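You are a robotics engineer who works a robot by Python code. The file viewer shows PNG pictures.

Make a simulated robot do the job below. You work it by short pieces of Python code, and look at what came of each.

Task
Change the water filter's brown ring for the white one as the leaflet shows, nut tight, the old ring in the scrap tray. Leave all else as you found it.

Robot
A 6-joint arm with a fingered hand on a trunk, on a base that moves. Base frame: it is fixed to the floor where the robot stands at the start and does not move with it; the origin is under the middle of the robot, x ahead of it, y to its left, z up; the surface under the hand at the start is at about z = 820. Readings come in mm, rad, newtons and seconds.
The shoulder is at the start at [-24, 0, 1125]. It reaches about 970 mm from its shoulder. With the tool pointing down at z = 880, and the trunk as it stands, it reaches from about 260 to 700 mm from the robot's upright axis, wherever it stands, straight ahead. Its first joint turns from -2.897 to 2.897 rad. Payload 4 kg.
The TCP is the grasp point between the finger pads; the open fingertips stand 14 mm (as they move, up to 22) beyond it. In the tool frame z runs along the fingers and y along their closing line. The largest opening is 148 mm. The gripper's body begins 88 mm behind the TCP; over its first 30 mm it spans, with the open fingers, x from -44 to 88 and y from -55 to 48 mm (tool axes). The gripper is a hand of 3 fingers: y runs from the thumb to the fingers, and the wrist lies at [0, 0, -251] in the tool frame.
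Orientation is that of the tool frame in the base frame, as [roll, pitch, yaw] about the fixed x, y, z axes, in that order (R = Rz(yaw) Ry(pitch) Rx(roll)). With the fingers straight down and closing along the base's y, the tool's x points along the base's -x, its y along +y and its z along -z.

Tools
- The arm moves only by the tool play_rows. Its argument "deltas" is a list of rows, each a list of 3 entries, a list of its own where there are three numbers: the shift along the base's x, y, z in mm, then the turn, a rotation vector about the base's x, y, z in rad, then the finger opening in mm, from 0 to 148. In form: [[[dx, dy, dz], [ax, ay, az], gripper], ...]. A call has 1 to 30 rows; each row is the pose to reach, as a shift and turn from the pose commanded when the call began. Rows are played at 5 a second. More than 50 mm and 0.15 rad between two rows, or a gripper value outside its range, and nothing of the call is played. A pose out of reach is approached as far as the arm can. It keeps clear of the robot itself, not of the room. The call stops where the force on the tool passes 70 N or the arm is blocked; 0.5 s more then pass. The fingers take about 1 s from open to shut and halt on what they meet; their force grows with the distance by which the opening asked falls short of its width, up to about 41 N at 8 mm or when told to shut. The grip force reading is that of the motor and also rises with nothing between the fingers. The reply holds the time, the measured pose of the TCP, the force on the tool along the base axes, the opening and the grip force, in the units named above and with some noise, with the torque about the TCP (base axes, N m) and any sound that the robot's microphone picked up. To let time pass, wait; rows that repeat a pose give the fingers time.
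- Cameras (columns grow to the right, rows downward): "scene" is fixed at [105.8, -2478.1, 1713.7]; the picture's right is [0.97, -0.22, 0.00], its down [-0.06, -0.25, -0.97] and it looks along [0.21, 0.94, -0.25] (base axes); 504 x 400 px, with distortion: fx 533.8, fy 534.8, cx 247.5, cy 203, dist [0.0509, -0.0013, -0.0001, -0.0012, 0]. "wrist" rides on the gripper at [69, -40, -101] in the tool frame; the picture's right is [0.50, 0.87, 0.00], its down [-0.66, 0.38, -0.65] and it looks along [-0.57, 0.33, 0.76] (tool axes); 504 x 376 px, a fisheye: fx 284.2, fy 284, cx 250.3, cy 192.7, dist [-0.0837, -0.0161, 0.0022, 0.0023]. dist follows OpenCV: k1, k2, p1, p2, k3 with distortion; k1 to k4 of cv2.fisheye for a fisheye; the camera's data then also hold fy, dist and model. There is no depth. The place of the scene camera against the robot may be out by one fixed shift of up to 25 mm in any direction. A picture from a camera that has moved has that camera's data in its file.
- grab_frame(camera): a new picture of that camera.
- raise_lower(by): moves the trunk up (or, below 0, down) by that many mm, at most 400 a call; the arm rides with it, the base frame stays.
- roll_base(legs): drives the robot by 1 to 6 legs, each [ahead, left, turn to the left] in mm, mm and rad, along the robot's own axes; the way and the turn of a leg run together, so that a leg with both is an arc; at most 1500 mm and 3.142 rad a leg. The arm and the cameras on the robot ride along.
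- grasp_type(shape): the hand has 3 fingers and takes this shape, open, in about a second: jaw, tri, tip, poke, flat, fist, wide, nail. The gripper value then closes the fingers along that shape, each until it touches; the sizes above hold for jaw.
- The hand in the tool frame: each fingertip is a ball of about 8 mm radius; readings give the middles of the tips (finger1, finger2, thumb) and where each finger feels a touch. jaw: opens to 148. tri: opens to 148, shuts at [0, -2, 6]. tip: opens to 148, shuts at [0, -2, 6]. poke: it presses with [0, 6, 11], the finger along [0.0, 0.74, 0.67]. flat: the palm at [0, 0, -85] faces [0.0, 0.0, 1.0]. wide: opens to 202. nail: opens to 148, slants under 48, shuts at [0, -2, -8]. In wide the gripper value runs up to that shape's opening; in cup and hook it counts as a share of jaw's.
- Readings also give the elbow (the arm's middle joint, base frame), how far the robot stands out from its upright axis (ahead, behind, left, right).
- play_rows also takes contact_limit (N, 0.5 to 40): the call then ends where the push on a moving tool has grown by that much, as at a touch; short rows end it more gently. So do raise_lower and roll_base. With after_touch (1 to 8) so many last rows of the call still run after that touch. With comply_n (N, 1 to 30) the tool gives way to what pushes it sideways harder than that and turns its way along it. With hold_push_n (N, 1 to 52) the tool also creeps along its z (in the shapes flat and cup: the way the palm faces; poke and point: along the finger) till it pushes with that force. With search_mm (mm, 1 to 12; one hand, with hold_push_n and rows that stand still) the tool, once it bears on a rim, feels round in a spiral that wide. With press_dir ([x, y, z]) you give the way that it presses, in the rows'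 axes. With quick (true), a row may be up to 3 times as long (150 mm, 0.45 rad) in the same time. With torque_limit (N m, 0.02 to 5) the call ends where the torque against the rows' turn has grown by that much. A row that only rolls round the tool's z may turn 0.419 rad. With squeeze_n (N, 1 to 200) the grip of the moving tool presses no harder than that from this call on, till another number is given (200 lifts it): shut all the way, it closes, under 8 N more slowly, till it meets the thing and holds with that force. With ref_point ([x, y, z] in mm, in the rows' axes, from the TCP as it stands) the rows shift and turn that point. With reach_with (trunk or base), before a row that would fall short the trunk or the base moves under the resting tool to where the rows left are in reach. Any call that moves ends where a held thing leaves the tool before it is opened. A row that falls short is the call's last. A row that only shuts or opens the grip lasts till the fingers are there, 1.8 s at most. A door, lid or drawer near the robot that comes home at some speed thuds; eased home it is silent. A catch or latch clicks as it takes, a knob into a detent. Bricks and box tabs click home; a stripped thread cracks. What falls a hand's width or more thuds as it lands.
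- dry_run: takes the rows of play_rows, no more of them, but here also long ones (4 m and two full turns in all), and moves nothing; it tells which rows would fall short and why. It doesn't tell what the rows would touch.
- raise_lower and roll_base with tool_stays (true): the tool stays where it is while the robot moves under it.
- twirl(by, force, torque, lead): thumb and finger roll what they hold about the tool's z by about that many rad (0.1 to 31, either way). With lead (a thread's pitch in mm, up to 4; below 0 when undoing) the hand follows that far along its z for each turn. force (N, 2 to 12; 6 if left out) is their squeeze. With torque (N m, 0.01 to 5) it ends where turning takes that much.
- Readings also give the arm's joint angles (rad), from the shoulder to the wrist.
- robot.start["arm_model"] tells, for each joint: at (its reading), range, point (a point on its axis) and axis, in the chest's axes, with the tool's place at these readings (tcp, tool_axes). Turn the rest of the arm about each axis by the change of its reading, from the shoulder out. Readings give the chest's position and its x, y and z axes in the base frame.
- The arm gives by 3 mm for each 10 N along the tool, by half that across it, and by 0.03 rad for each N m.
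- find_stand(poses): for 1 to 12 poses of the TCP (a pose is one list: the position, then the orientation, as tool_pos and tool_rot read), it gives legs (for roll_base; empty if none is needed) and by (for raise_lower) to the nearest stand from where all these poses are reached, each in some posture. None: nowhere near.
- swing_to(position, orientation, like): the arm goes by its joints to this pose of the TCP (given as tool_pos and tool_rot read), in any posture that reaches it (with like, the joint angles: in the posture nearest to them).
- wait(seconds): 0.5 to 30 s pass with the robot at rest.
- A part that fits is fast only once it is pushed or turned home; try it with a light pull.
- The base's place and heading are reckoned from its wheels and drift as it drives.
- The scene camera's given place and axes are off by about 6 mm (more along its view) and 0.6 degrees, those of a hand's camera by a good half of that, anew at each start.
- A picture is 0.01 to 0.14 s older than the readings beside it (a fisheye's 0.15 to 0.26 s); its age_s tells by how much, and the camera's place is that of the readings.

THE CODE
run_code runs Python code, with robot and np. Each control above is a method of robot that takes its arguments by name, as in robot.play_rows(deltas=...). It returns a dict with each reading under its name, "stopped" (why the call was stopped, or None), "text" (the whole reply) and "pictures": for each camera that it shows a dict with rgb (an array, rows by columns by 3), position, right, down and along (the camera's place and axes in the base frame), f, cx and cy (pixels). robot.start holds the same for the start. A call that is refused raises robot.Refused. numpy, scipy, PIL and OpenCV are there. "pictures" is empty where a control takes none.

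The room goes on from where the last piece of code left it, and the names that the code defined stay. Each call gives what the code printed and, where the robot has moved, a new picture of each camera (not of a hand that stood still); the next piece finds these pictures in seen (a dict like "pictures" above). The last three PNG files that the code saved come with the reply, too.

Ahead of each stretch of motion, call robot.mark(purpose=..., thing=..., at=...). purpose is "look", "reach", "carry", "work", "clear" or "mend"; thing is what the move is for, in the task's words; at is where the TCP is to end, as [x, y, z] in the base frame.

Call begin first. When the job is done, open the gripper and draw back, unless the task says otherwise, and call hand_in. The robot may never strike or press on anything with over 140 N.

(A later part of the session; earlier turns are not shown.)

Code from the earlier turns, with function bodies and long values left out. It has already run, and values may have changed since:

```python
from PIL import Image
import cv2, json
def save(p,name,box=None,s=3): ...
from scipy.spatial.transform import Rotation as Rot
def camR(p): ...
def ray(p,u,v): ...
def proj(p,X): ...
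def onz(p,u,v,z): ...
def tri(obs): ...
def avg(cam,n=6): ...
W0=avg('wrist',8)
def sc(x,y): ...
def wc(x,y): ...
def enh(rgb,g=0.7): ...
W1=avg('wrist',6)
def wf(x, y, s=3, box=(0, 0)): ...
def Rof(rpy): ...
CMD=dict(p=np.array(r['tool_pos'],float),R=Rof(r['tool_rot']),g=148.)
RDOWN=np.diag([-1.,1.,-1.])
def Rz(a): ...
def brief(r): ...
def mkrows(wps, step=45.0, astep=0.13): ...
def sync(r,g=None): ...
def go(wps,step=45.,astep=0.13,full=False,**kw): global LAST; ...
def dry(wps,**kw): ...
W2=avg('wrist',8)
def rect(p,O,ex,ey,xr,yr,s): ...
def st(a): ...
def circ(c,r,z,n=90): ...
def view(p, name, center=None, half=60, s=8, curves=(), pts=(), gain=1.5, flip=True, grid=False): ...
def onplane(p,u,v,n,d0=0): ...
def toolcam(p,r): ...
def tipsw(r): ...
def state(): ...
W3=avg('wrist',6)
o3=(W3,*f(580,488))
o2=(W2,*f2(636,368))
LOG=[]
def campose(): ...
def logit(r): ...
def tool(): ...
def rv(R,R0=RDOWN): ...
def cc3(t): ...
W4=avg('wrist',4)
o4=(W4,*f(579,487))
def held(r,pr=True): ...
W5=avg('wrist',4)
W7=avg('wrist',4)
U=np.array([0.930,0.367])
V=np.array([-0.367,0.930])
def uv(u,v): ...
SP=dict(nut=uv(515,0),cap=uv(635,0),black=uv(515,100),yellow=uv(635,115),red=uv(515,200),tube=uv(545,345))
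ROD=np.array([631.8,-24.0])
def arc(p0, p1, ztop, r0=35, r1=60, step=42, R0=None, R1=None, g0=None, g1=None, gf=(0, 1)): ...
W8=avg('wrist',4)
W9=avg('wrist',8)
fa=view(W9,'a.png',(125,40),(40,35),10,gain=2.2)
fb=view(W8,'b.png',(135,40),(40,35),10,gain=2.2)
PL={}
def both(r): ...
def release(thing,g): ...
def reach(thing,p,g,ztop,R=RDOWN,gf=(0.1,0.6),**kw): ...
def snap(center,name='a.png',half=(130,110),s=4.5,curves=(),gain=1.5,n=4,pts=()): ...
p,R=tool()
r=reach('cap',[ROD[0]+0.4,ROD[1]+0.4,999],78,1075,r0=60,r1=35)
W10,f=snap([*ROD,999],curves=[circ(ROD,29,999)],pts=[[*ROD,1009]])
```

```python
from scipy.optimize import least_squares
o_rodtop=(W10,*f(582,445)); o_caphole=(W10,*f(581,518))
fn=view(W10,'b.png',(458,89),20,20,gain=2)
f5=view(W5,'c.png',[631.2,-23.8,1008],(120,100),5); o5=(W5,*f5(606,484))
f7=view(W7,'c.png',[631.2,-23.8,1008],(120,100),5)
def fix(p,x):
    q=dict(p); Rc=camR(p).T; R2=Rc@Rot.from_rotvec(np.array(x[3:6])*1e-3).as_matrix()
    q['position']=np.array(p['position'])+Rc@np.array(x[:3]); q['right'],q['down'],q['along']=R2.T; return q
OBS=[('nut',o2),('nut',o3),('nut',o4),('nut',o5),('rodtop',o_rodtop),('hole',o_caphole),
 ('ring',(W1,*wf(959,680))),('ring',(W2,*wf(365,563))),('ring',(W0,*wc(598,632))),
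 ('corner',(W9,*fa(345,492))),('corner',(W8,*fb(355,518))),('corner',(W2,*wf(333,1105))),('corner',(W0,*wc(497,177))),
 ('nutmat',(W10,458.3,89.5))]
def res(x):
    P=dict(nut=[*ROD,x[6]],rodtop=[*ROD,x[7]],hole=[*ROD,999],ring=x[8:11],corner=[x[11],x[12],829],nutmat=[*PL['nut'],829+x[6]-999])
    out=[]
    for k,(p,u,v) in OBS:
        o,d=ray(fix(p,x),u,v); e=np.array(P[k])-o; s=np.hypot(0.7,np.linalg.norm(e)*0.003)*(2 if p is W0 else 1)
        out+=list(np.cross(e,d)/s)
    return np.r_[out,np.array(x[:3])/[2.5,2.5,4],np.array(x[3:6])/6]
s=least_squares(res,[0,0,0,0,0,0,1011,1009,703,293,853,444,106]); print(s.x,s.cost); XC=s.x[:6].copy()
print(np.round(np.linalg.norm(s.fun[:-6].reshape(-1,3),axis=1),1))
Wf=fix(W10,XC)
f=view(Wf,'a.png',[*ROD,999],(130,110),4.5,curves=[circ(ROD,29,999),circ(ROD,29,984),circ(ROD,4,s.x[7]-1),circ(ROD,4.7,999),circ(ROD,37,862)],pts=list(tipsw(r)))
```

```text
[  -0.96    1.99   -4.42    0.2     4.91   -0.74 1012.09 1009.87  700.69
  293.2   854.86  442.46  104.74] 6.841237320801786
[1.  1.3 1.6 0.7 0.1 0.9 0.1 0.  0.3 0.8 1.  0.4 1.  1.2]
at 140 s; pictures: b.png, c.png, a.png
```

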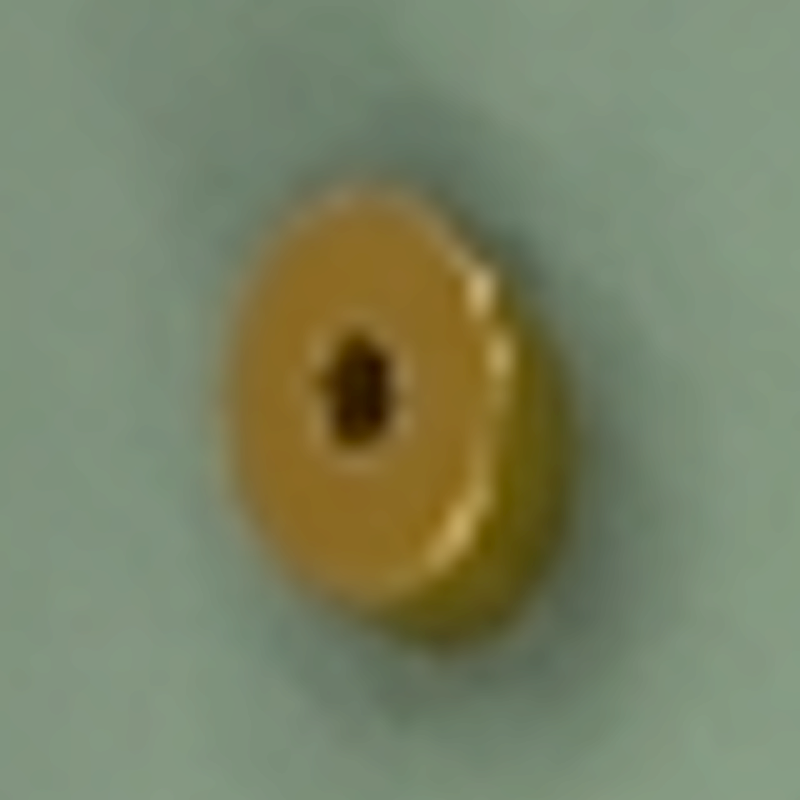

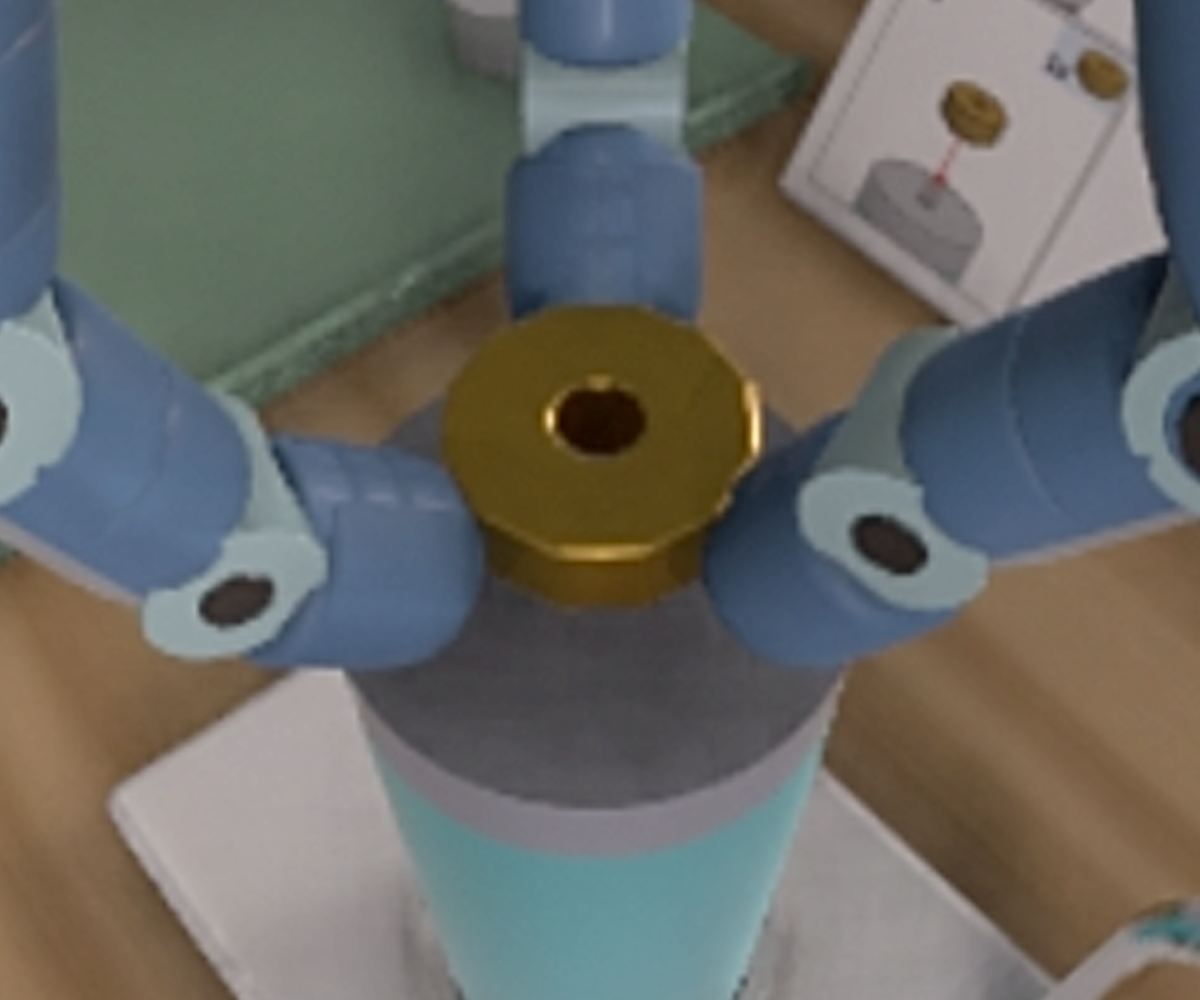

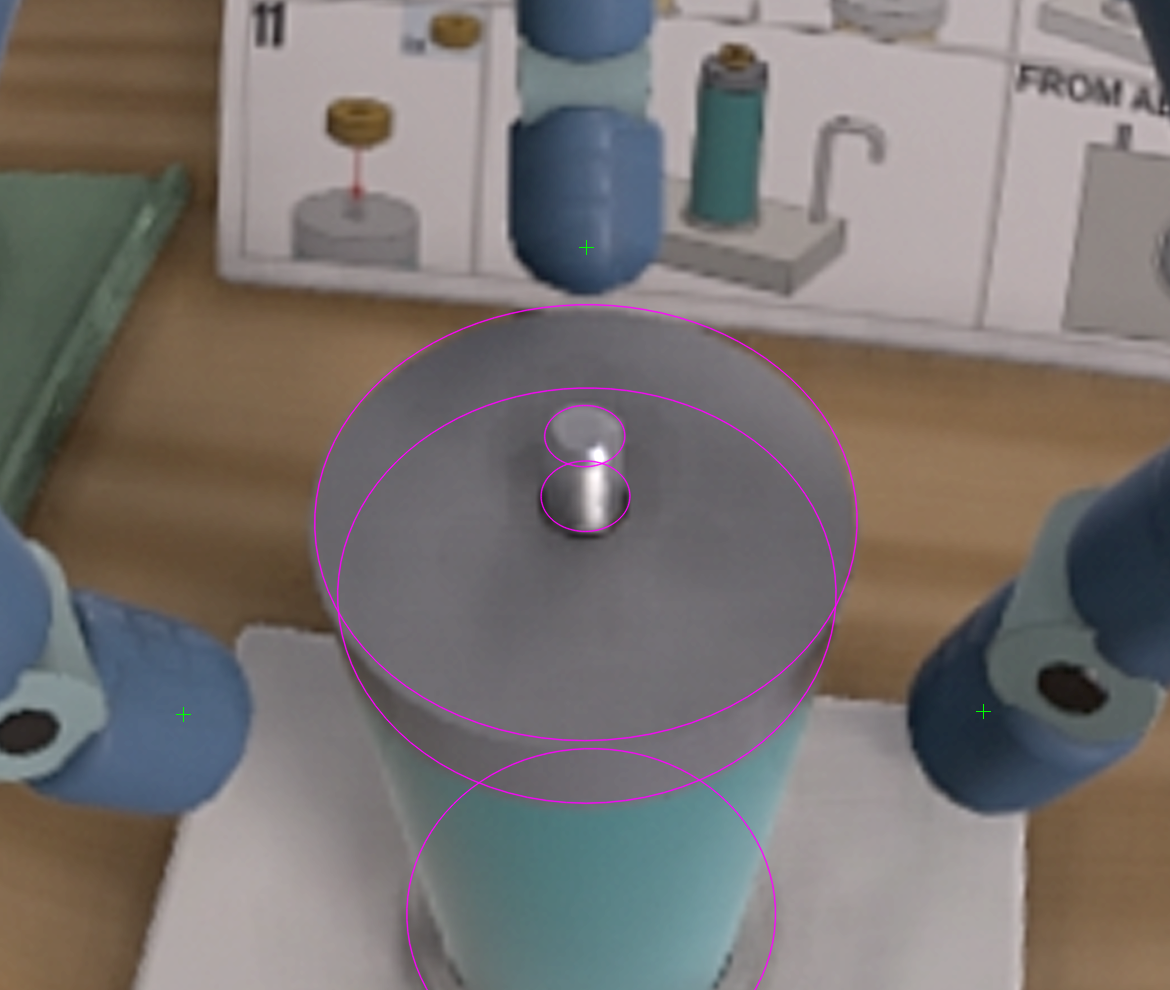

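```python
def rebase(r):
    p,R=both(r); CMD['p']=p; return p,R
def grip(thing,p,sq=10,pre=None):
    robot.mark(purpose="reach",thing=thing,at=[float(x) for x in p])
    r=go([(p,None,pre if pre is not None else CMD['g']-6),(None,None,0)],squeeze_n=sq); held(r); return r
rebase(r)
r=grip('cap',[*ROD,998],10)
W11,f=snap([*ROD,999]); 
```

```text
stop: None | t 142.1 pos [632.5, -23.9, 997.0] rot [-3.139, 0.0, -3.139] F [0.6, 0.4, -0.7] M [-0.01, 0.01, 0.0] open 53.8 gf 10.0
   tips [[30.3, 17.8, 4.9], [-27.8, 15.9, 5.4], [0.1, -34.5, 5.8]] {'touch': [[24.4, 14.1, 5.2], [-22.6, 14.4, 6.6], [0.3, -28.2, 5.5]], "joints allow a turn about the tool's z of": [4.712, -1.222]}
   tool(cam) [631.65 -24.14 997.43] rot [-2.74  0.86  3.14] | tips centre [ 1.82 -0.62  5.37] r 33.92 | world [629.82 -24.79 992.06] by reading [630.68 -24.54 991.63]
at 142 s; pictures: scene, wrist, a.png
```

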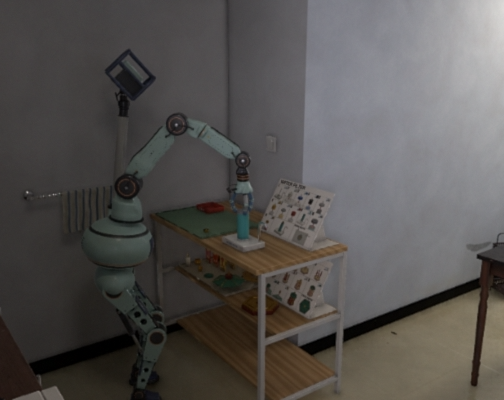

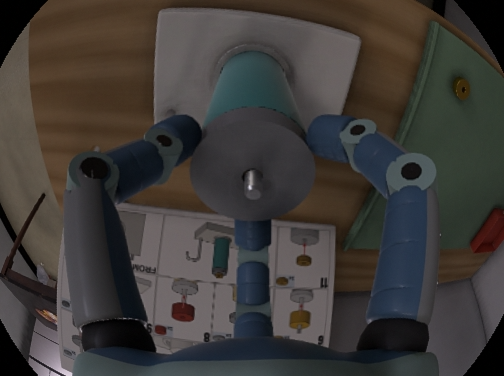

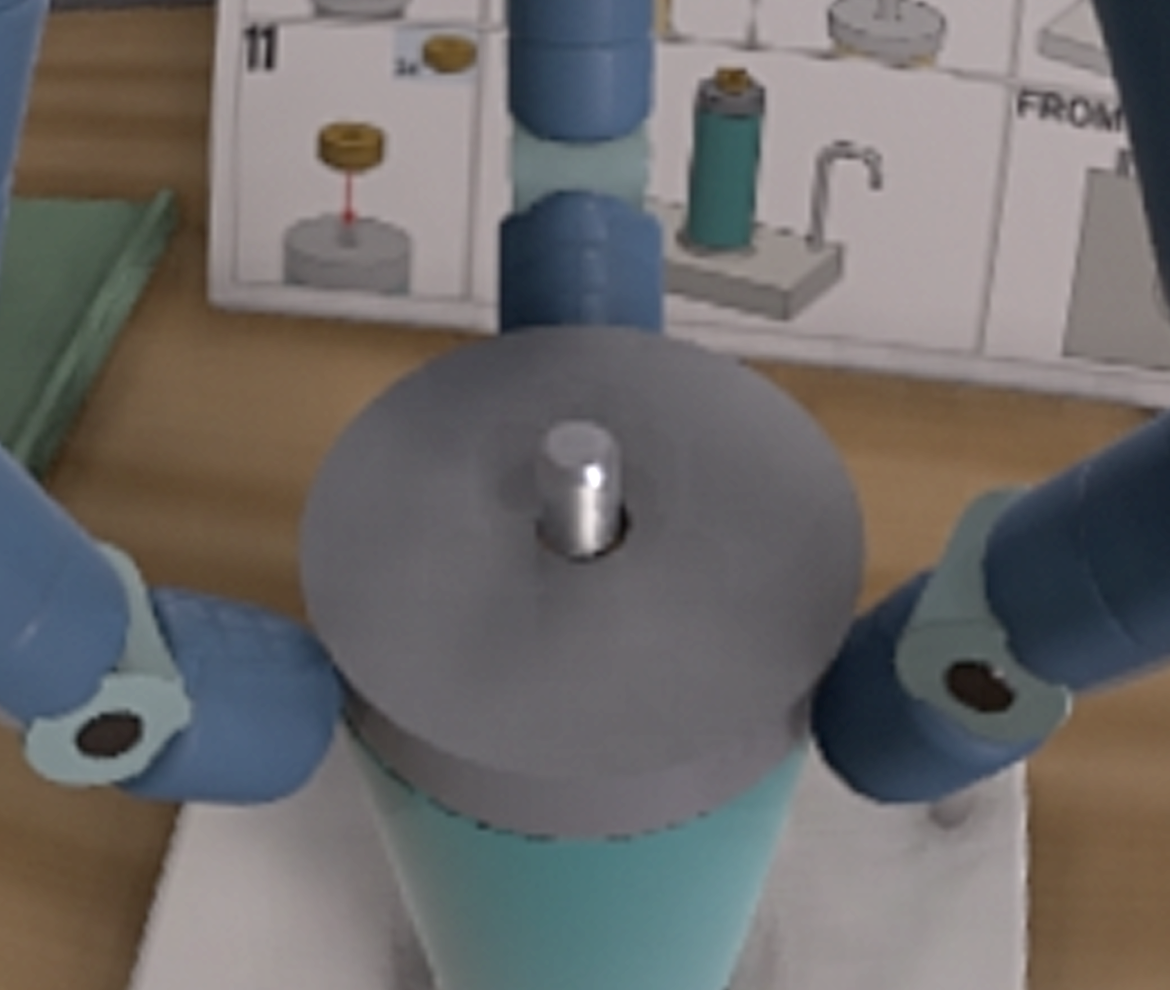

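```python
def carry_off(thing,xy,zend,zclear,ztop,up=14,R=RDOWN,pre=9,limit=3.5):
    robot.mark(purpose="carry",thing=thing,at=[float(xy[0]),float(xy[1]),float(zend)])
    p0=CMD['p'].copy(); p1=np.array([p0[0],p0[1],zclear])
    w=[(p0+[0,0,4],None,None)]+[(p1,None,None,up)]
    w+=arc(p1,[*xy,zend+pre],ztop,r0=ztop-zclear,R1=R)
    r=go(w); held(r)
    if r['stopped']: return r
    return r
def down(z,step=4,limit=3.5):
    r=go([([CMD['p'][0],CMD['p'][1],z],None,None)],step=step,contact_limit=limit); w=held(r); return r
r=carry_off('cap',SP['cap'],844,1040,1065,pre=14)
W12,f=snap((252,188),half=(252,188),s=2.5)
```

```text
stop: None | t 145.9 pos [594.4, 236.0, 856.6] rot [-3.14, -0.006, -3.142] F [0.6, -0.3, 0.7] M [0.01, 0.04, -0.01] open 53.1 gf 10.6
   tips [[30.3, 17.8, 4.9], [-27.8, 16.5, 5.5], [0.1, -34.5, 5.8]] {'touch': [[25.5, 14.6, 5.2], [-23.1, 14.4, 4.6], [0.1, -28.6, 6.1]], "joints allow a turn about the tool's z of": [4.189, -1.745]}
   tool(cam) [594.85 236.56 856.03] rot [-1.87  4.81  2.37] | tips centre [ 1.65 -0.52  5.4 ] r 34.01 | world [593.18 236.03 850.64] by reading [592.72 235.47 851.21]
at 146 s; pictures: scene, wrist, a.png
```

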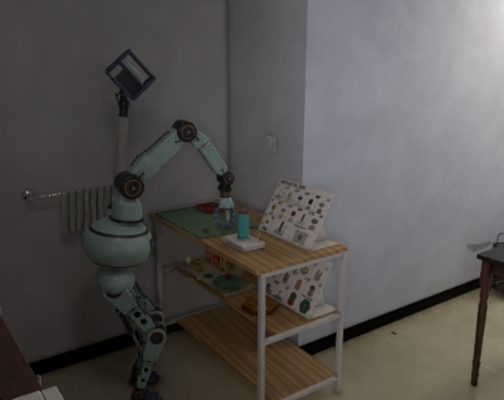

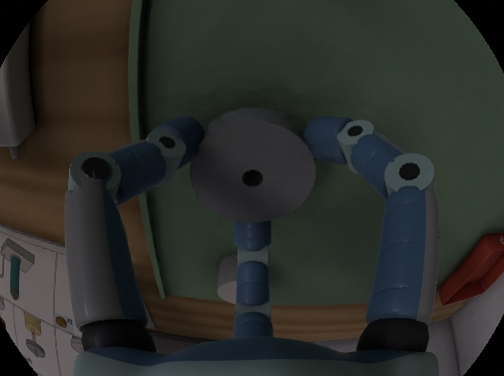

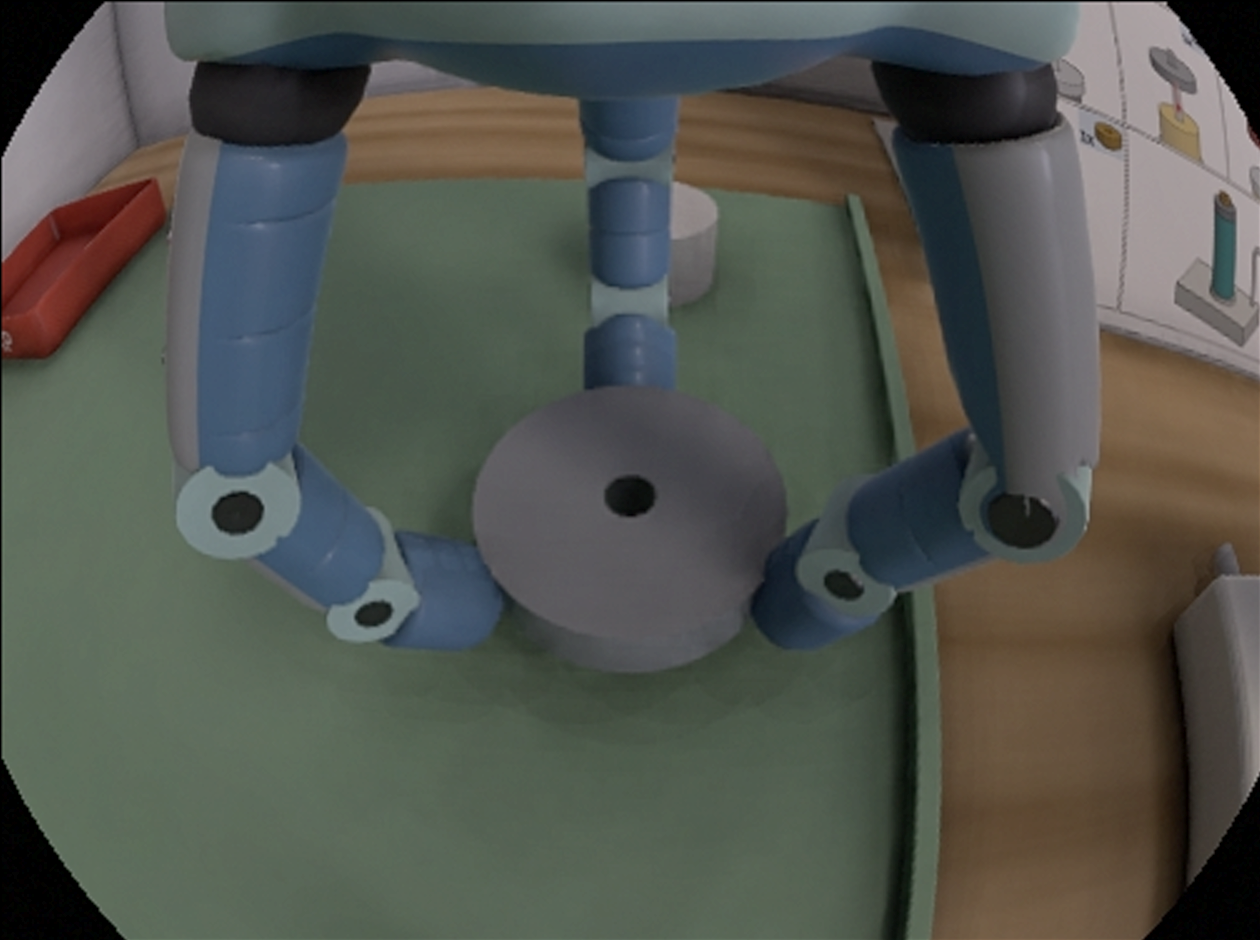

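```python
r=down(838)
if r['stopped']:
    PL['cap']=held(r,False)[:2]; 
    release('cap',76)
    Wc,f=snap((252,170),'b.png',half=(130,110),s=4)
    r=reach('tube',[*ROD,978],80,1075,r0=60,r1=35)
    W13,f=snap([*ROD,975],curves=[]); W13=fix(W13,XC)
    f=view(W13,'a.png',[*ROD,975],(130,120),4.5,curves=[circ(ROD,29,984),circ(ROD,4,1009)])
```

```text
stop: stopped in row 5: the force on the tool changed by as much as was asked; the commanded pose now lies on the row's line, as far along as the tool got | t 147.4 pos [591.6, 236.9, 843.6] rot [-3.14, -0.004, -3.142] F [0.1, 0.4, 0.8] M [0.01, 0.03, 0.0] open 53.1 gf 9.7
   tips [[30.3, 17.8, 4.9], [-27.8, 16.5, 5.5], [0.1, -34.5, 5.8]] {'touch': [[25.9, 14.0, 5.9], [-23.1, 14.0, 5.1], [0.4, -29.3, 5.8]], "joints allow a turn about the tool's z of": [4.189, -1.745], 'stopped in row 5': "the force on the tool changed by as much as was asked; the commanded pose now lies on the row's line, as far along as the tool got"}
   tool(cam) [592.4  235.85 844.02] rot [-2.    3.2   1.36] | tips centre [ 1.65 -0.52  5.4 ] r 34.01 | world [590.74 235.31 838.62] by reading [589.93 236.37 838.21]
stop: None | t 148.9 pos [591.4, 237.0, 843.8] rot [-3.14, -0.004, -3.142] F [-0.9, 0.8, 0.7] M [0.02, 0.01, 0.0] open 79.6 gf 0.1
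   tips [[41.6, 24.3, 5.1], [-45.8, 26.1, 4.3], [-0.3, -46.1, 6.9]] {'mean force': [-0.14, -0.31, 0.46], 'touch': [[40.3, 27.3, 14.6], None, None], "joints allow a turn about the tool's z of": [4.189, -1.745]}
stop: None | t 152.3 pos [633.6, -28.0, 974.3] rot [3.141, 0.0, -3.138] F [-1.0, 0.9, -0.5] M [-0.02, -0.01, 0.02] open 79.1 gf 0.0
   tips [[41.0, 22.8, 5.9], [-40.7, 22.9, 4.5], [-0.2, -48.0, 6.3]] {"joints allow a turn about the tool's z of": [4.712, -1.222]}
   tool(cam) [632.77 -26.49 974.67] rot [-0.11 -0.05  2.83] | tips centre [ 0.12 -0.8   5.57] r 47.2 | world [632.66 -27.29 969.1 ] by reading [633.48 -28.8  968.73]
at 152 s; pictures: scene, wrist, b.png, a.png
```

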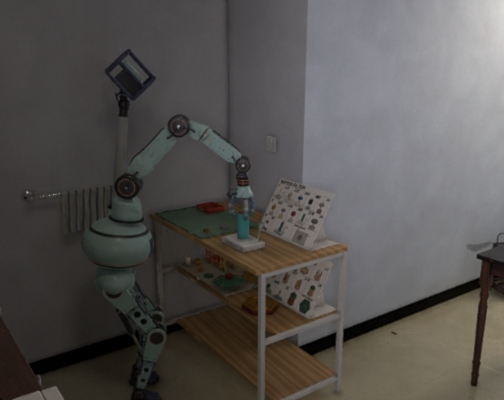

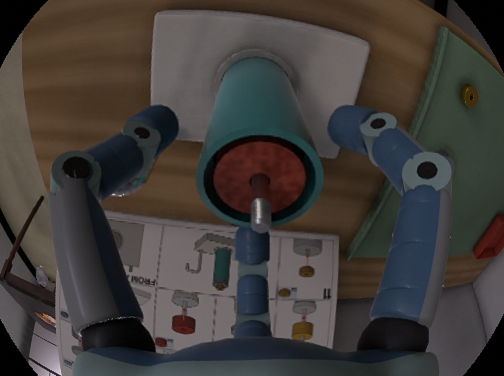

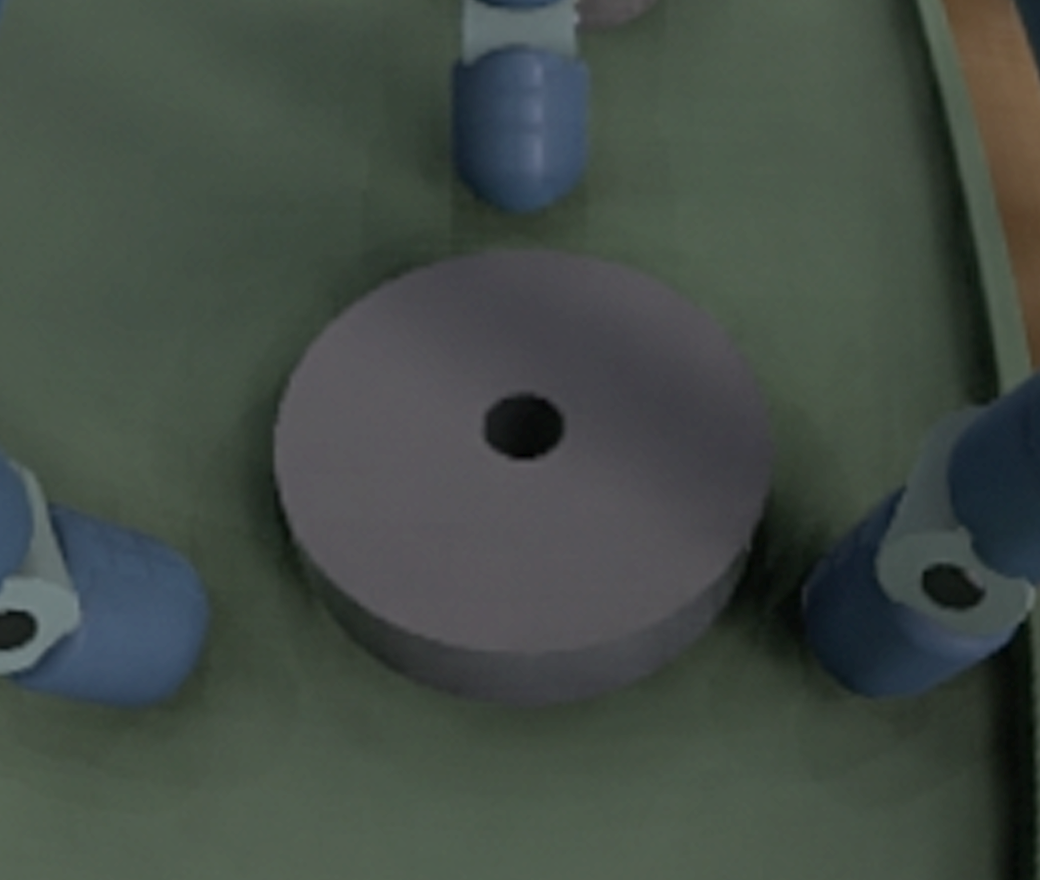

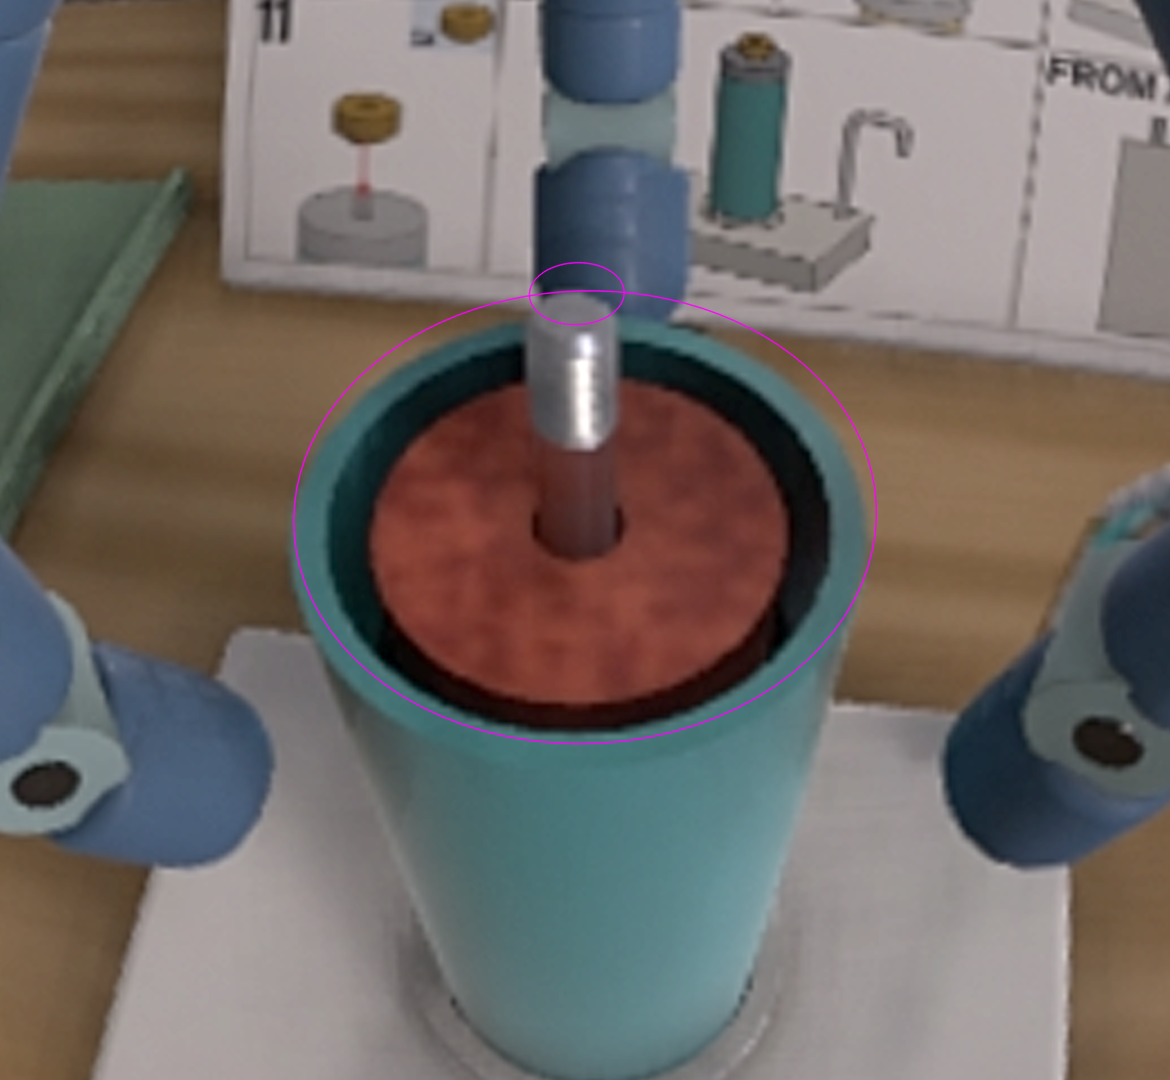

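```python
def ortho(p,c,z,half,s):
    return rect(p,np.array([c[0],c[1],z]),np.array([-V[0],-V[1],0]),np.array([U[0],U[1],0]),(-half,half),(-half,half),s)
ims=[fix(W2,XC),fix(W3,XC),fix(W4,XC),fix(W10,XC),fix(W11,XC),W13]
row=[st(ortho(p,ROD,859,125,1.8)) for p in ims]
Image.fromarray(np.vstack([np.hstack(row[:3]),np.hstack(row[3:])])).save('a.png')
def shift(a,b,mask=None):
    a=cv2.cvtColor(a,cv2.COLOR_RGB2GRAY).astype(np.float32); b=cv2.cvtColor(b,cv2.COLOR_RGB2GRAY).astype(np.float32)
    M=np.eye(2,3,dtype=np.float32)
    cc,M=cv2.findTransformECC(a,b,M,cv2.MOTION_TRANSLATION,(3,100,1e-5),mask,5); return M[:,2],cc
for nm,c,z,h in [('baseFL',uv(512,-160),859,18),('baseFR',uv(512,-345),859,18),('nutmat',PL['nut'],841,25),('leafBL',[763,197],826,25)]:
    ref=ortho(ims[3],c,z,h,4); out=[]
    for p in ims:
        try: sft,cc=shift(ref,ortho(p,c,z,h,4)); out.append((np.round(sft/4,1).tolist(),round(cc,2)))
        except Exception as e: out.append(None)
    print(nm,out)
```

```text
baseFL [([0.20000000298023224, -0.8999999761581421], 0.99), ([-1.100000023841858, 0.8999999761581421], 0.98), ([-1.600000023841858, -0.699999988079071], 0.99), ([0.0, -0.0], 1.0), ([-0.30000001192092896, 1.600000023841858], 0.99), ([2.299999952316284, -0.0], 0.99)]
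baseFR [([2.700000047683716, -2.299999952316284], 0.8), ([0.4000000059604645, -1.100000023841858], 0.97), ([0.10000000149011612, -6.599999904632568], 0.9), ([0.0, -0.0], 1.0), ([0.4000000059604645, -0.8999999761581421], 0.97), ([-1.7999999523162842, -1.0], 0.99)]
nutmat [None, None, None, ([0.0, 0.0], 1.0), ([-1.2000000476837158, 2.4000000953674316], 0.98), ([4.300000190734863, 0.5], 0.94)]
leafBL [([0.800000011920929, -0.800000011920929], 0.98), ([-0.699999988079071, 0.800000011920929], 0.99), ([-2.0, -0.800000011920929], 0.99), ([0.0, 0.0], 1.0), ([-0.8999999761581421, 1.7999999523162842], 1.0), ([1.5, 4.300000190734863], 0.99)]
at 152 s; pictures: a.png
```

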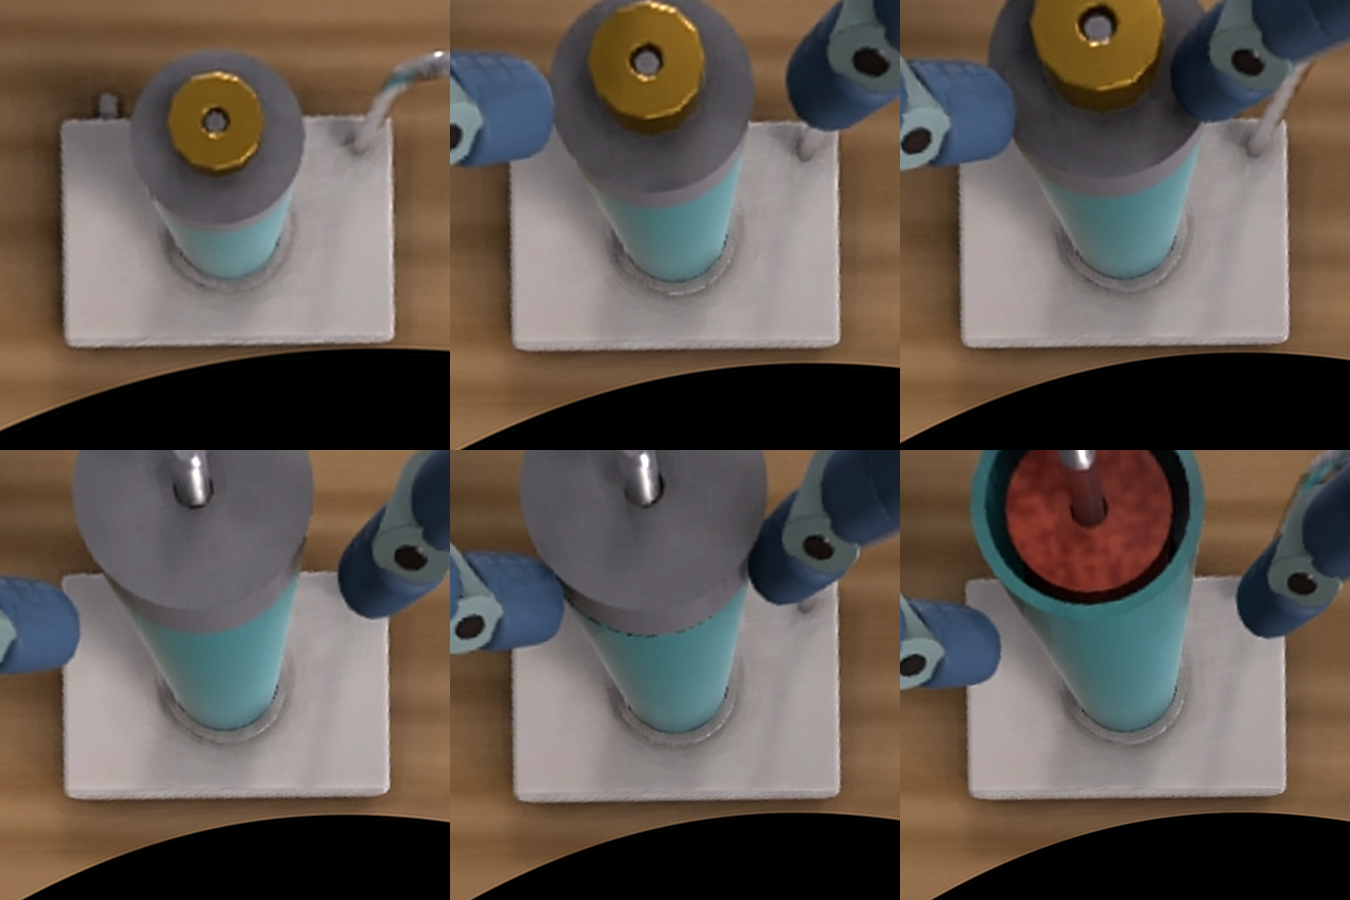

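```python
REF=fix(W10,XC); W2f=fix(W2,XC); W1f=fix(W1,XC); W12f=fix(W12,XC)
EXH=np.array([-V[0],-V[1],0]); EYH=np.array([U[0],U[1],0])
BLf,e=tri([(fix(W0,XC),*wc(460,607)),(W1f,*wf(1112,686)),(W2f,*wf(553,588))]); n3f,_=tri([(W1f,*wf(1406,400)),(W2f,*wf(962,210))])
LX=EXH.copy(); LY=n3f-BLf; LY-=LX*(LY@LX); LY/=np.linalg.norm(LY); print(BLf,e,LY)
a=st(rect(REF,BLf,LX,LY,(-20,420),(-20,240),2.5)); b=st(rect(W2f,BLf,LX,LY,(-20,420),(-20,240),2.5))
Image.fromarray(np.vstack([a,b])).save('a.png')
Image.fromarray(st(rect(REF,np.array([*ROD,859]),EXH,EYH,(-300,150),(-100,280),2.5))).save('b.png')
```

```text
[763.62 197.84 824.41] [2.1, 1.8, 0.7] [0.48 0.19 0.85]
at 152 s; pictures: a.png, b.png
```

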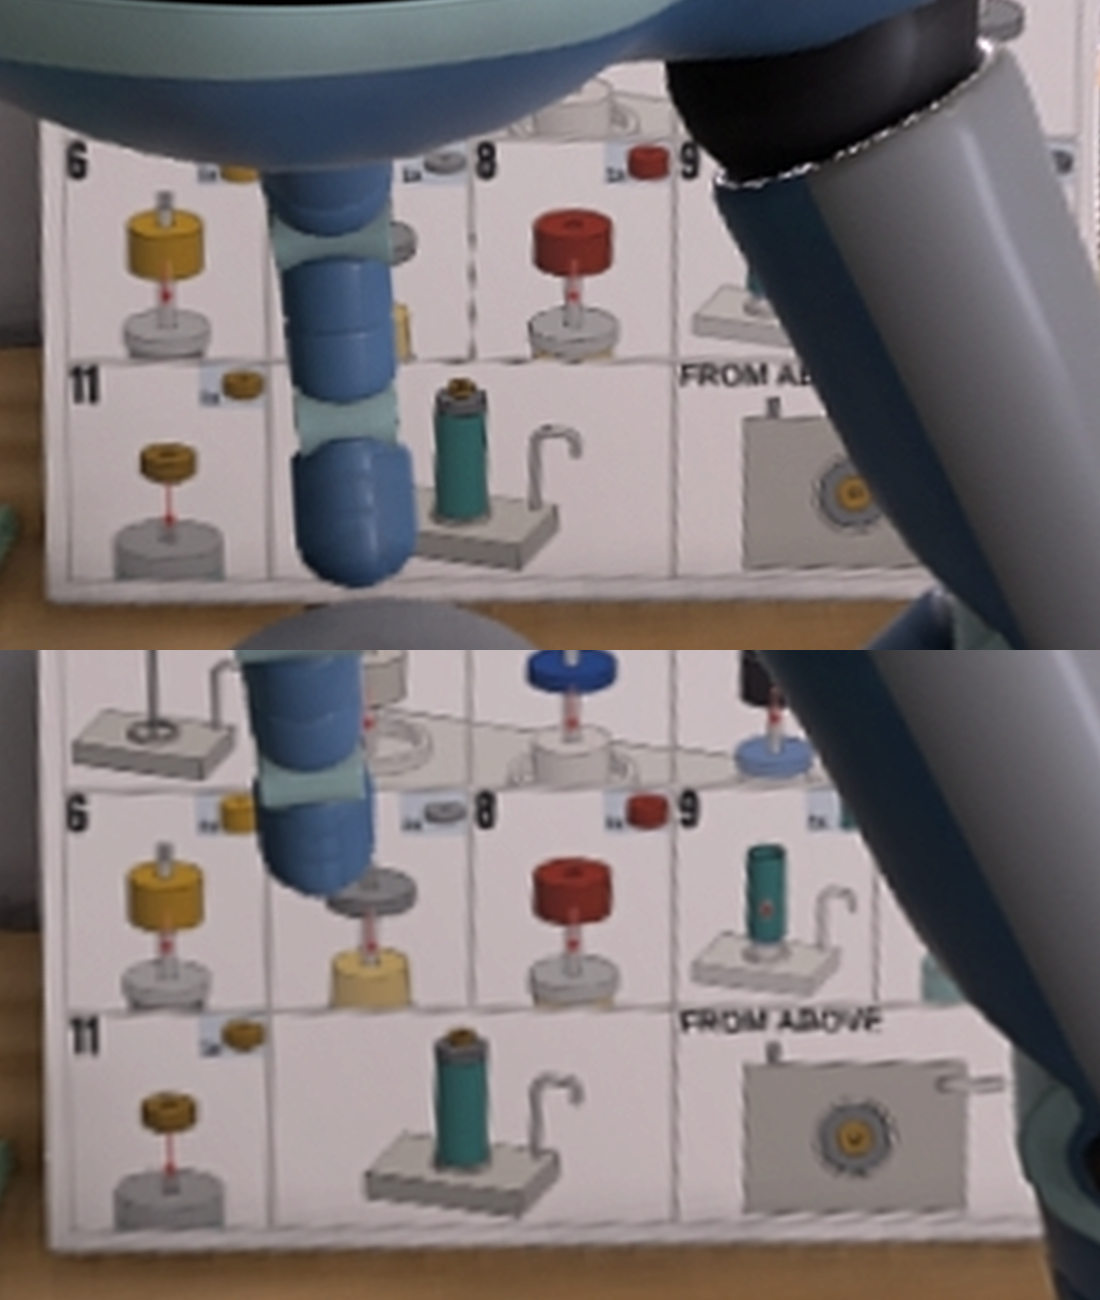

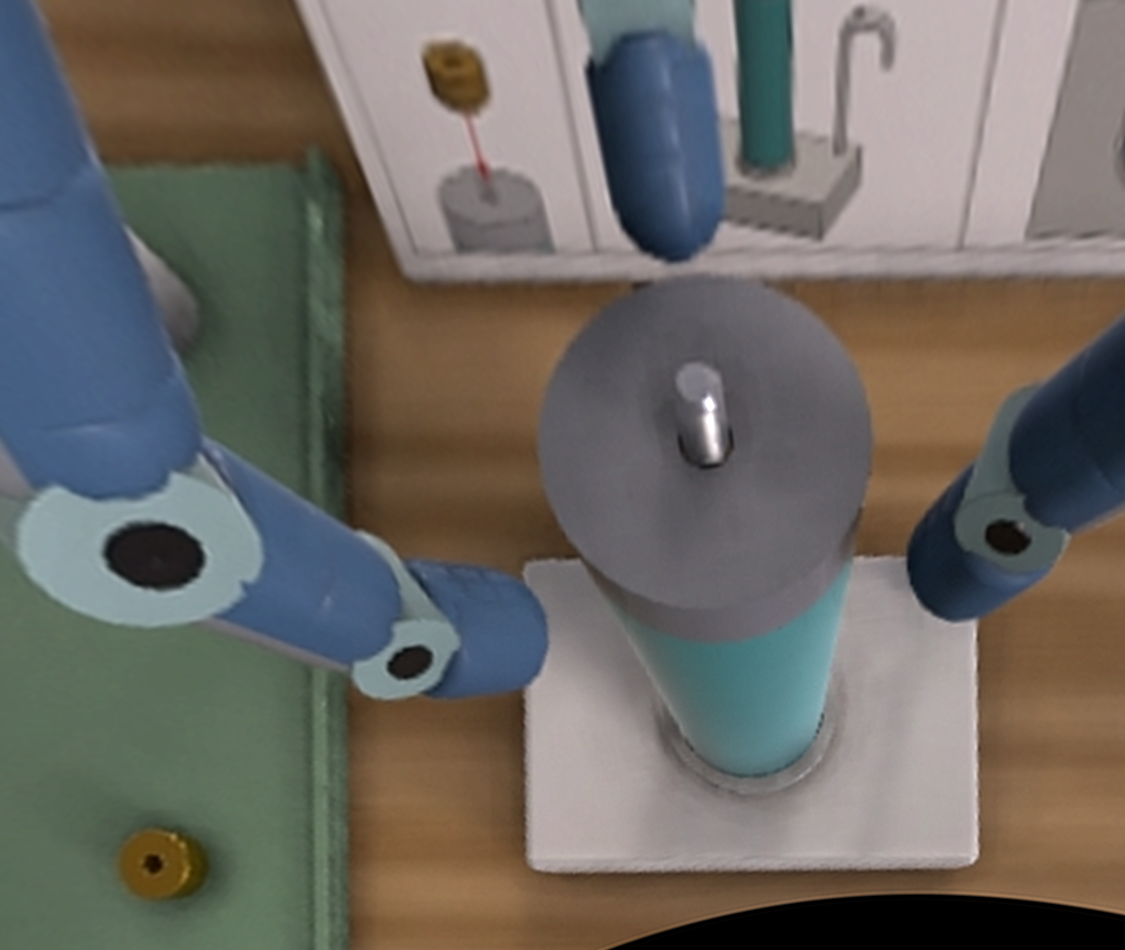

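```python
def Lp(x,y): return BLf+LX*(x/2.5-20)+LY*(240-y/2.5)
def Hp(x,y,z=859): 
    X=np.array([*ROD,859])+EXH*(x/2.5-300)+EYH*(280-y/2.5); o=REF['position']; return o+(X-o)*(z-o[2])/(859-o[2])
LM={}
for nm,(x,y,h) in dict(y=(165,240,20),n6=(82,162,12),n11=(84,384,14),nut=(168,465,17),nuti=(232,385,15),capi=(168,545,22),bl=(60,585,16),red=(572,243,20),n8=(487,162,12),redi=(635,163,14),
   ftop=(460,398,14),tap=(558,445,15),fb=(530,535,17),frm=(705,375,16),x=(675,575,14),sq=(752,562,13),d8=(573,330,16)).items():
    LM[nm]=dict(X=Lp(x,y),ex=LX,ey=LY,h=h,ref=REF)
for nm,(x,y,h,z) in dict(FL=(535,860,12,852),FR=(972,858,12,852),matfar=(322,170,16,833),nutmat=(157,863,20,841)).items():
    LM[nm]=dict(X=Hp(x,y,z),ex=EXH,ey=EYH,h=h,ref=REF)
for nm,(x,y,h,z) in dict(BL=(528,565,12,852),BR=(972,560,10,852)).items():
    LM[nm]=dict(X=Hp(x,y,z),ex=EXH,ey=EYH,h=h,ref=W2f)
LM['matnear']=dict(X=np.array([442.5,104.7,829]),ex=EXH,ey=EYH,h=10,ref=fix(W8,XC))
def gray(a): return cv2.cvtColor(a,cv2.COLOR_RGB2GRAY).astype(np.float32)
def track(p,L,m=8,s=2.):
    h=L['h']; uvc=proj(p,L['X'])[0]
    if not(8<uvc[0]<496 and 8<uvc[1]<368): return None
    T=rect(L['ref'],L['X'],L['ex'],L['ey'],(-h,h),(-h,h),s).astype(np.float32)
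    I=rect(p,L['X'],L['ex'],L['ey'],(-h-m,h+m),(-h-m,h+m),s).astype(np.float32)
    T=cv2.GaussianBlur(T,(0,0),1.2); I=cv2.GaussianBlur(I,(0,0),1.2)
    Cm=cv2.matchTemplate(I,T,cv2.TM_CCOEFF_NORMED); y,x=np.unravel_index(Cm.argmax(),Cm.shape)
    if Cm[y,x]<0.93 or min(x,y)==0 or x==Cm.shape[1]-1 or y==Cm.shape[0]-1: return None
    P=Cm[y-1:y+2,x-1:x+2].astype(float); g=np.array([P[1,2]-P[1,0],P[2,1]-P[0,1]])/2
    xy=(P[2,2]-P[2,0]-P[0,2]+P[0,0])/4; H=np.array([[P[1,2]+P[1,0]-2*P[1,1],xy],[xy,P[2,1]+P[0,1]-2*P[1,1]]])
    d=np.clip(-np.linalg.solve(H,g),-1,1)
    return proj(p,L['X']+L['ex']*((x+d[0])/s-m)-L['ey']*((y+d[1])/s-m))[0]
def adj(p,x):
    q=dict(p); R2=Rot.from_rotvec(np.array(x[3:6])*1e-3).as_matrix()@camR(p).T
    q['position']=np.array(p['position'])+np.array(x[:3]); q['right'],q['down'],q['along']=R2.T; return q
FR={k:fix(globals()[k],XC) for k in['W1','W2','W3','W4','W5','W6','W7','W8','W9','W10','W11','W12']}; FR['W13']=W13
fk=list(FR); lk=list(LM); obs=[]
for i,k in enumerate(fk):
    n=0
    for j,l in enumerate(lk):
        o=track(FR[k],LM[l])
        if o is not None: obs.append((i,j,o)); n+=1
    print(k,n,end='; ')
X0=np.array([LM[l]['X'] for l in lk])
oi=np.array([o[0] for o in obs]); oj=np.array([o[1] for o in obs]); ouv=np.array([o[2] for o in obs])
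def resb(x):
    xs=x[:6*len(fk)].reshape(-1,6); dX=x[6*len(fk):].reshape(-1,3); out=[]
    for i,k in enumerate(fk):
        m=oi==i
        if m.any(): out.append(((proj(adj(FR[k],xs[i]),(X0+dX)[oj[m]])-ouv[m])/0.25).ravel())
    return np.concatenate(out+[(xs/[1.3,1.3,1.3,3,3,3]).ravel(),(dX/8).ravel()])
s=least_squares(resb,np.zeros(6*len(fk)+3*len(lk)),loss='soft_l1',max_nfev=60)
xs=s.x[:6*len(fk)].reshape(-1,6); dX=s.x[6*len(fk):].reshape(-1,3)
print('\nrms px',np.sqrt(np.mean(s.fun[:2*len(obs)]**2))*0.25)
for k,x in zip(fk,xs): print(k,x)
for l,d,X in zip(lk,dX,X0): print(l,X+d,d,(oj==lk.index(l)).sum())
```

```text
W1 9; W2 20; W3 19; W4 18; W5 17; W6 16; W7 12; W8 9; W9 7; W10 21; W11 19; W12 2; W13 18; 
rms px 0.10884405978558472
W1 [-1.01 -0.1   0.76 -1.01  0.03 -2.47]
W2 [-0.1   0.31 -0.37  2.09  2.74 -2.47]
W3 [ 1.03 -0.1  -0.21 -0.22 -1.09  0.46]
W4 [ 0.44 -0.75 -0.59 -1.61  0.69  0.2 ]
W5 [-0.08  0.51 -1.02 -1.66 -0.13  0.02]
W6 [-0.13 -0.07 -0.48 -0.5  -2.64 -0.45]
W7 [ 0.29 -0.38 -0.54  0.42 -0.64  1.86]
W8 [-0.6   1.06  0.99 -0.26 -1.29 -0.61]
W9 [-1.57  0.04 -0.51 -0.1   2.14  0.66]
W10 [ 0.44 -0.02 -0.05 -0.14  0.43  1.4 ]
W11 [ 1.37  0.54 -0.83  0.14 -1.78 -0.89]
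W12 [-0.14 -0.48  5.06 -0.59 -2.65 -1.38]
W13 [ 0.55 -0.31  4.27 -0.48  1.91 -0.25]
y [846.67 179.85 949.12] [-3.4  -2.6   1.64] 7
n6 [852.72 219.44 974.01] [-0.23  0.17 -0.13] 1
n11 [807.87 199.36 900.  ] [-2.48 -2.26  1.75] 10
nut [805.68 163.31 871.55] [-1.35 -0.9   0.99] 10
nuti [829.21 144.79 899.76] [-2.67 -1.71  1.85] 8
capi [790.37 157.3  844.43] [-1.2  -0.83  1.22] 10
bl [766.75 194.05 830.95] [-1.23 -1.21  1.42] 10
red [906.69  30.47 947.53] [-2.54 -0.35  1.08] 12
n8 [909.33  67.8  975.01] [-3.08 -0.8   0.87] 8
redi [930.76  13.4  974.8 ] [-3.18 -0.08  1.  ] 10
ftop [861.4   60.39 894.27] [-1.44 -0.3   0.81] 11
tap [867.26  20.71 877.79] [-0.89  0.05  0.39] 10
fb [846.3   24.34 847.01] [-0.35  0.12  0.38] 10
frm [902.69 -28.36 901.64] [-0.56  0.34  0.31] 8
x [860.59 -32.43 832.85] [ 0.39  0.33 -0.1 ] 11
sq [875.02 -59.95 836.76] [ 1.    0.46 -0.64] 7
d8 [890.68  23.54 917.75] [-1.88 -0.29  1.04] 9
FL [540.07  36.37 849.02] [-0.07  1.08 -2.98] 10
FR [ 608.05 -132.62  847.93] [ 1.18 -1.05 -4.07] 7
matfar [791.11 246.78 829.6 ] [ 3.46  4.4  -3.4 ] 7
nutmat [478.55 189.34 841.62] [ 0.05 -0.72  0.62] 3
BL [651.95  84.38 848.9 ] [ 0.03  1.88 -3.1 ] 2
BR [717.61 -85.02 855.71] [-3.25  1.56  3.71] 4
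matnear [442.38 105.3  828.76] [-0.12  0.6  -0.24] 2
at 152 s; pictures: none, as the robot has not moved
```

```python
for l,d,X in zip(lk,dX,X0):
    L=LM[l]; refk={id(REF):'W10',id(W2f):'W2'}.get(id(L['ref']),'W8'); L['ref']=adj(FR[refk],xs[fk.index(refk)]); L['X']=X+d
LM.pop('n6'); LM.pop('BR')
def locate(p,pr=True,fixed=False):
    q=p if fixed else fix(p,XC); x=np.zeros(6)
    for it in range(2):
        qq=adj(q,x); ob=[(L['X'],track(qq,L)) for L in LM.values()]; ob=[o for o in ob if o[1] is not None]
        if len(ob)<4: 
            if pr: print('   locate: only',len(ob),'landmarks')
            return q
        X=np.array([o[0] for o in ob]); uvs=np.array([o[1] for o in ob])
        s=least_squares(lambda x:np.r_[((proj(adj(q,x),X)-uvs)/0.2).ravel(),x/[2,2,3,4,4,4]],x,loss='soft_l1'); x=s.x
    if pr: print('   locate: n',len(ob),'corr',x,'rms',round(float(np.sqrt(np.mean(s.fun[:-6]**2))*0.2),2),'age',p.get('age_s'))
    return adj(q,x)
for i in range(3):
    p=robot.grab_frame(camera='wrist')['pictures']['wrist']; print(p['position']); q=locate(p)
print(W13['position'],fix(p,XC)['position'])
```

```text
[ 564.2  -66.8 1075.3]
   locate: n 18 corr [ 0.63 -0.17  4.38 -0.93  2.25 -0.4 ] rms 0.14 age 0.191
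[ 564.2  -66.8 1075.3]
   locate: n 18 corr [ 0.62 -0.16  4.38 -0.96  2.24 -0.44] rms 0.14 age 0.191
[ 564.2  -66.8 1075.3]
   locate: n 18 corr [ 0.62 -0.14  4.4  -1.01  2.26 -0.45] rms 0.14 age 0.191
[ 563.48  -68.32 1079.95] [ 563.48  -68.32 1079.95]
at 152 s; pictures: none, as the robot has not moved
```

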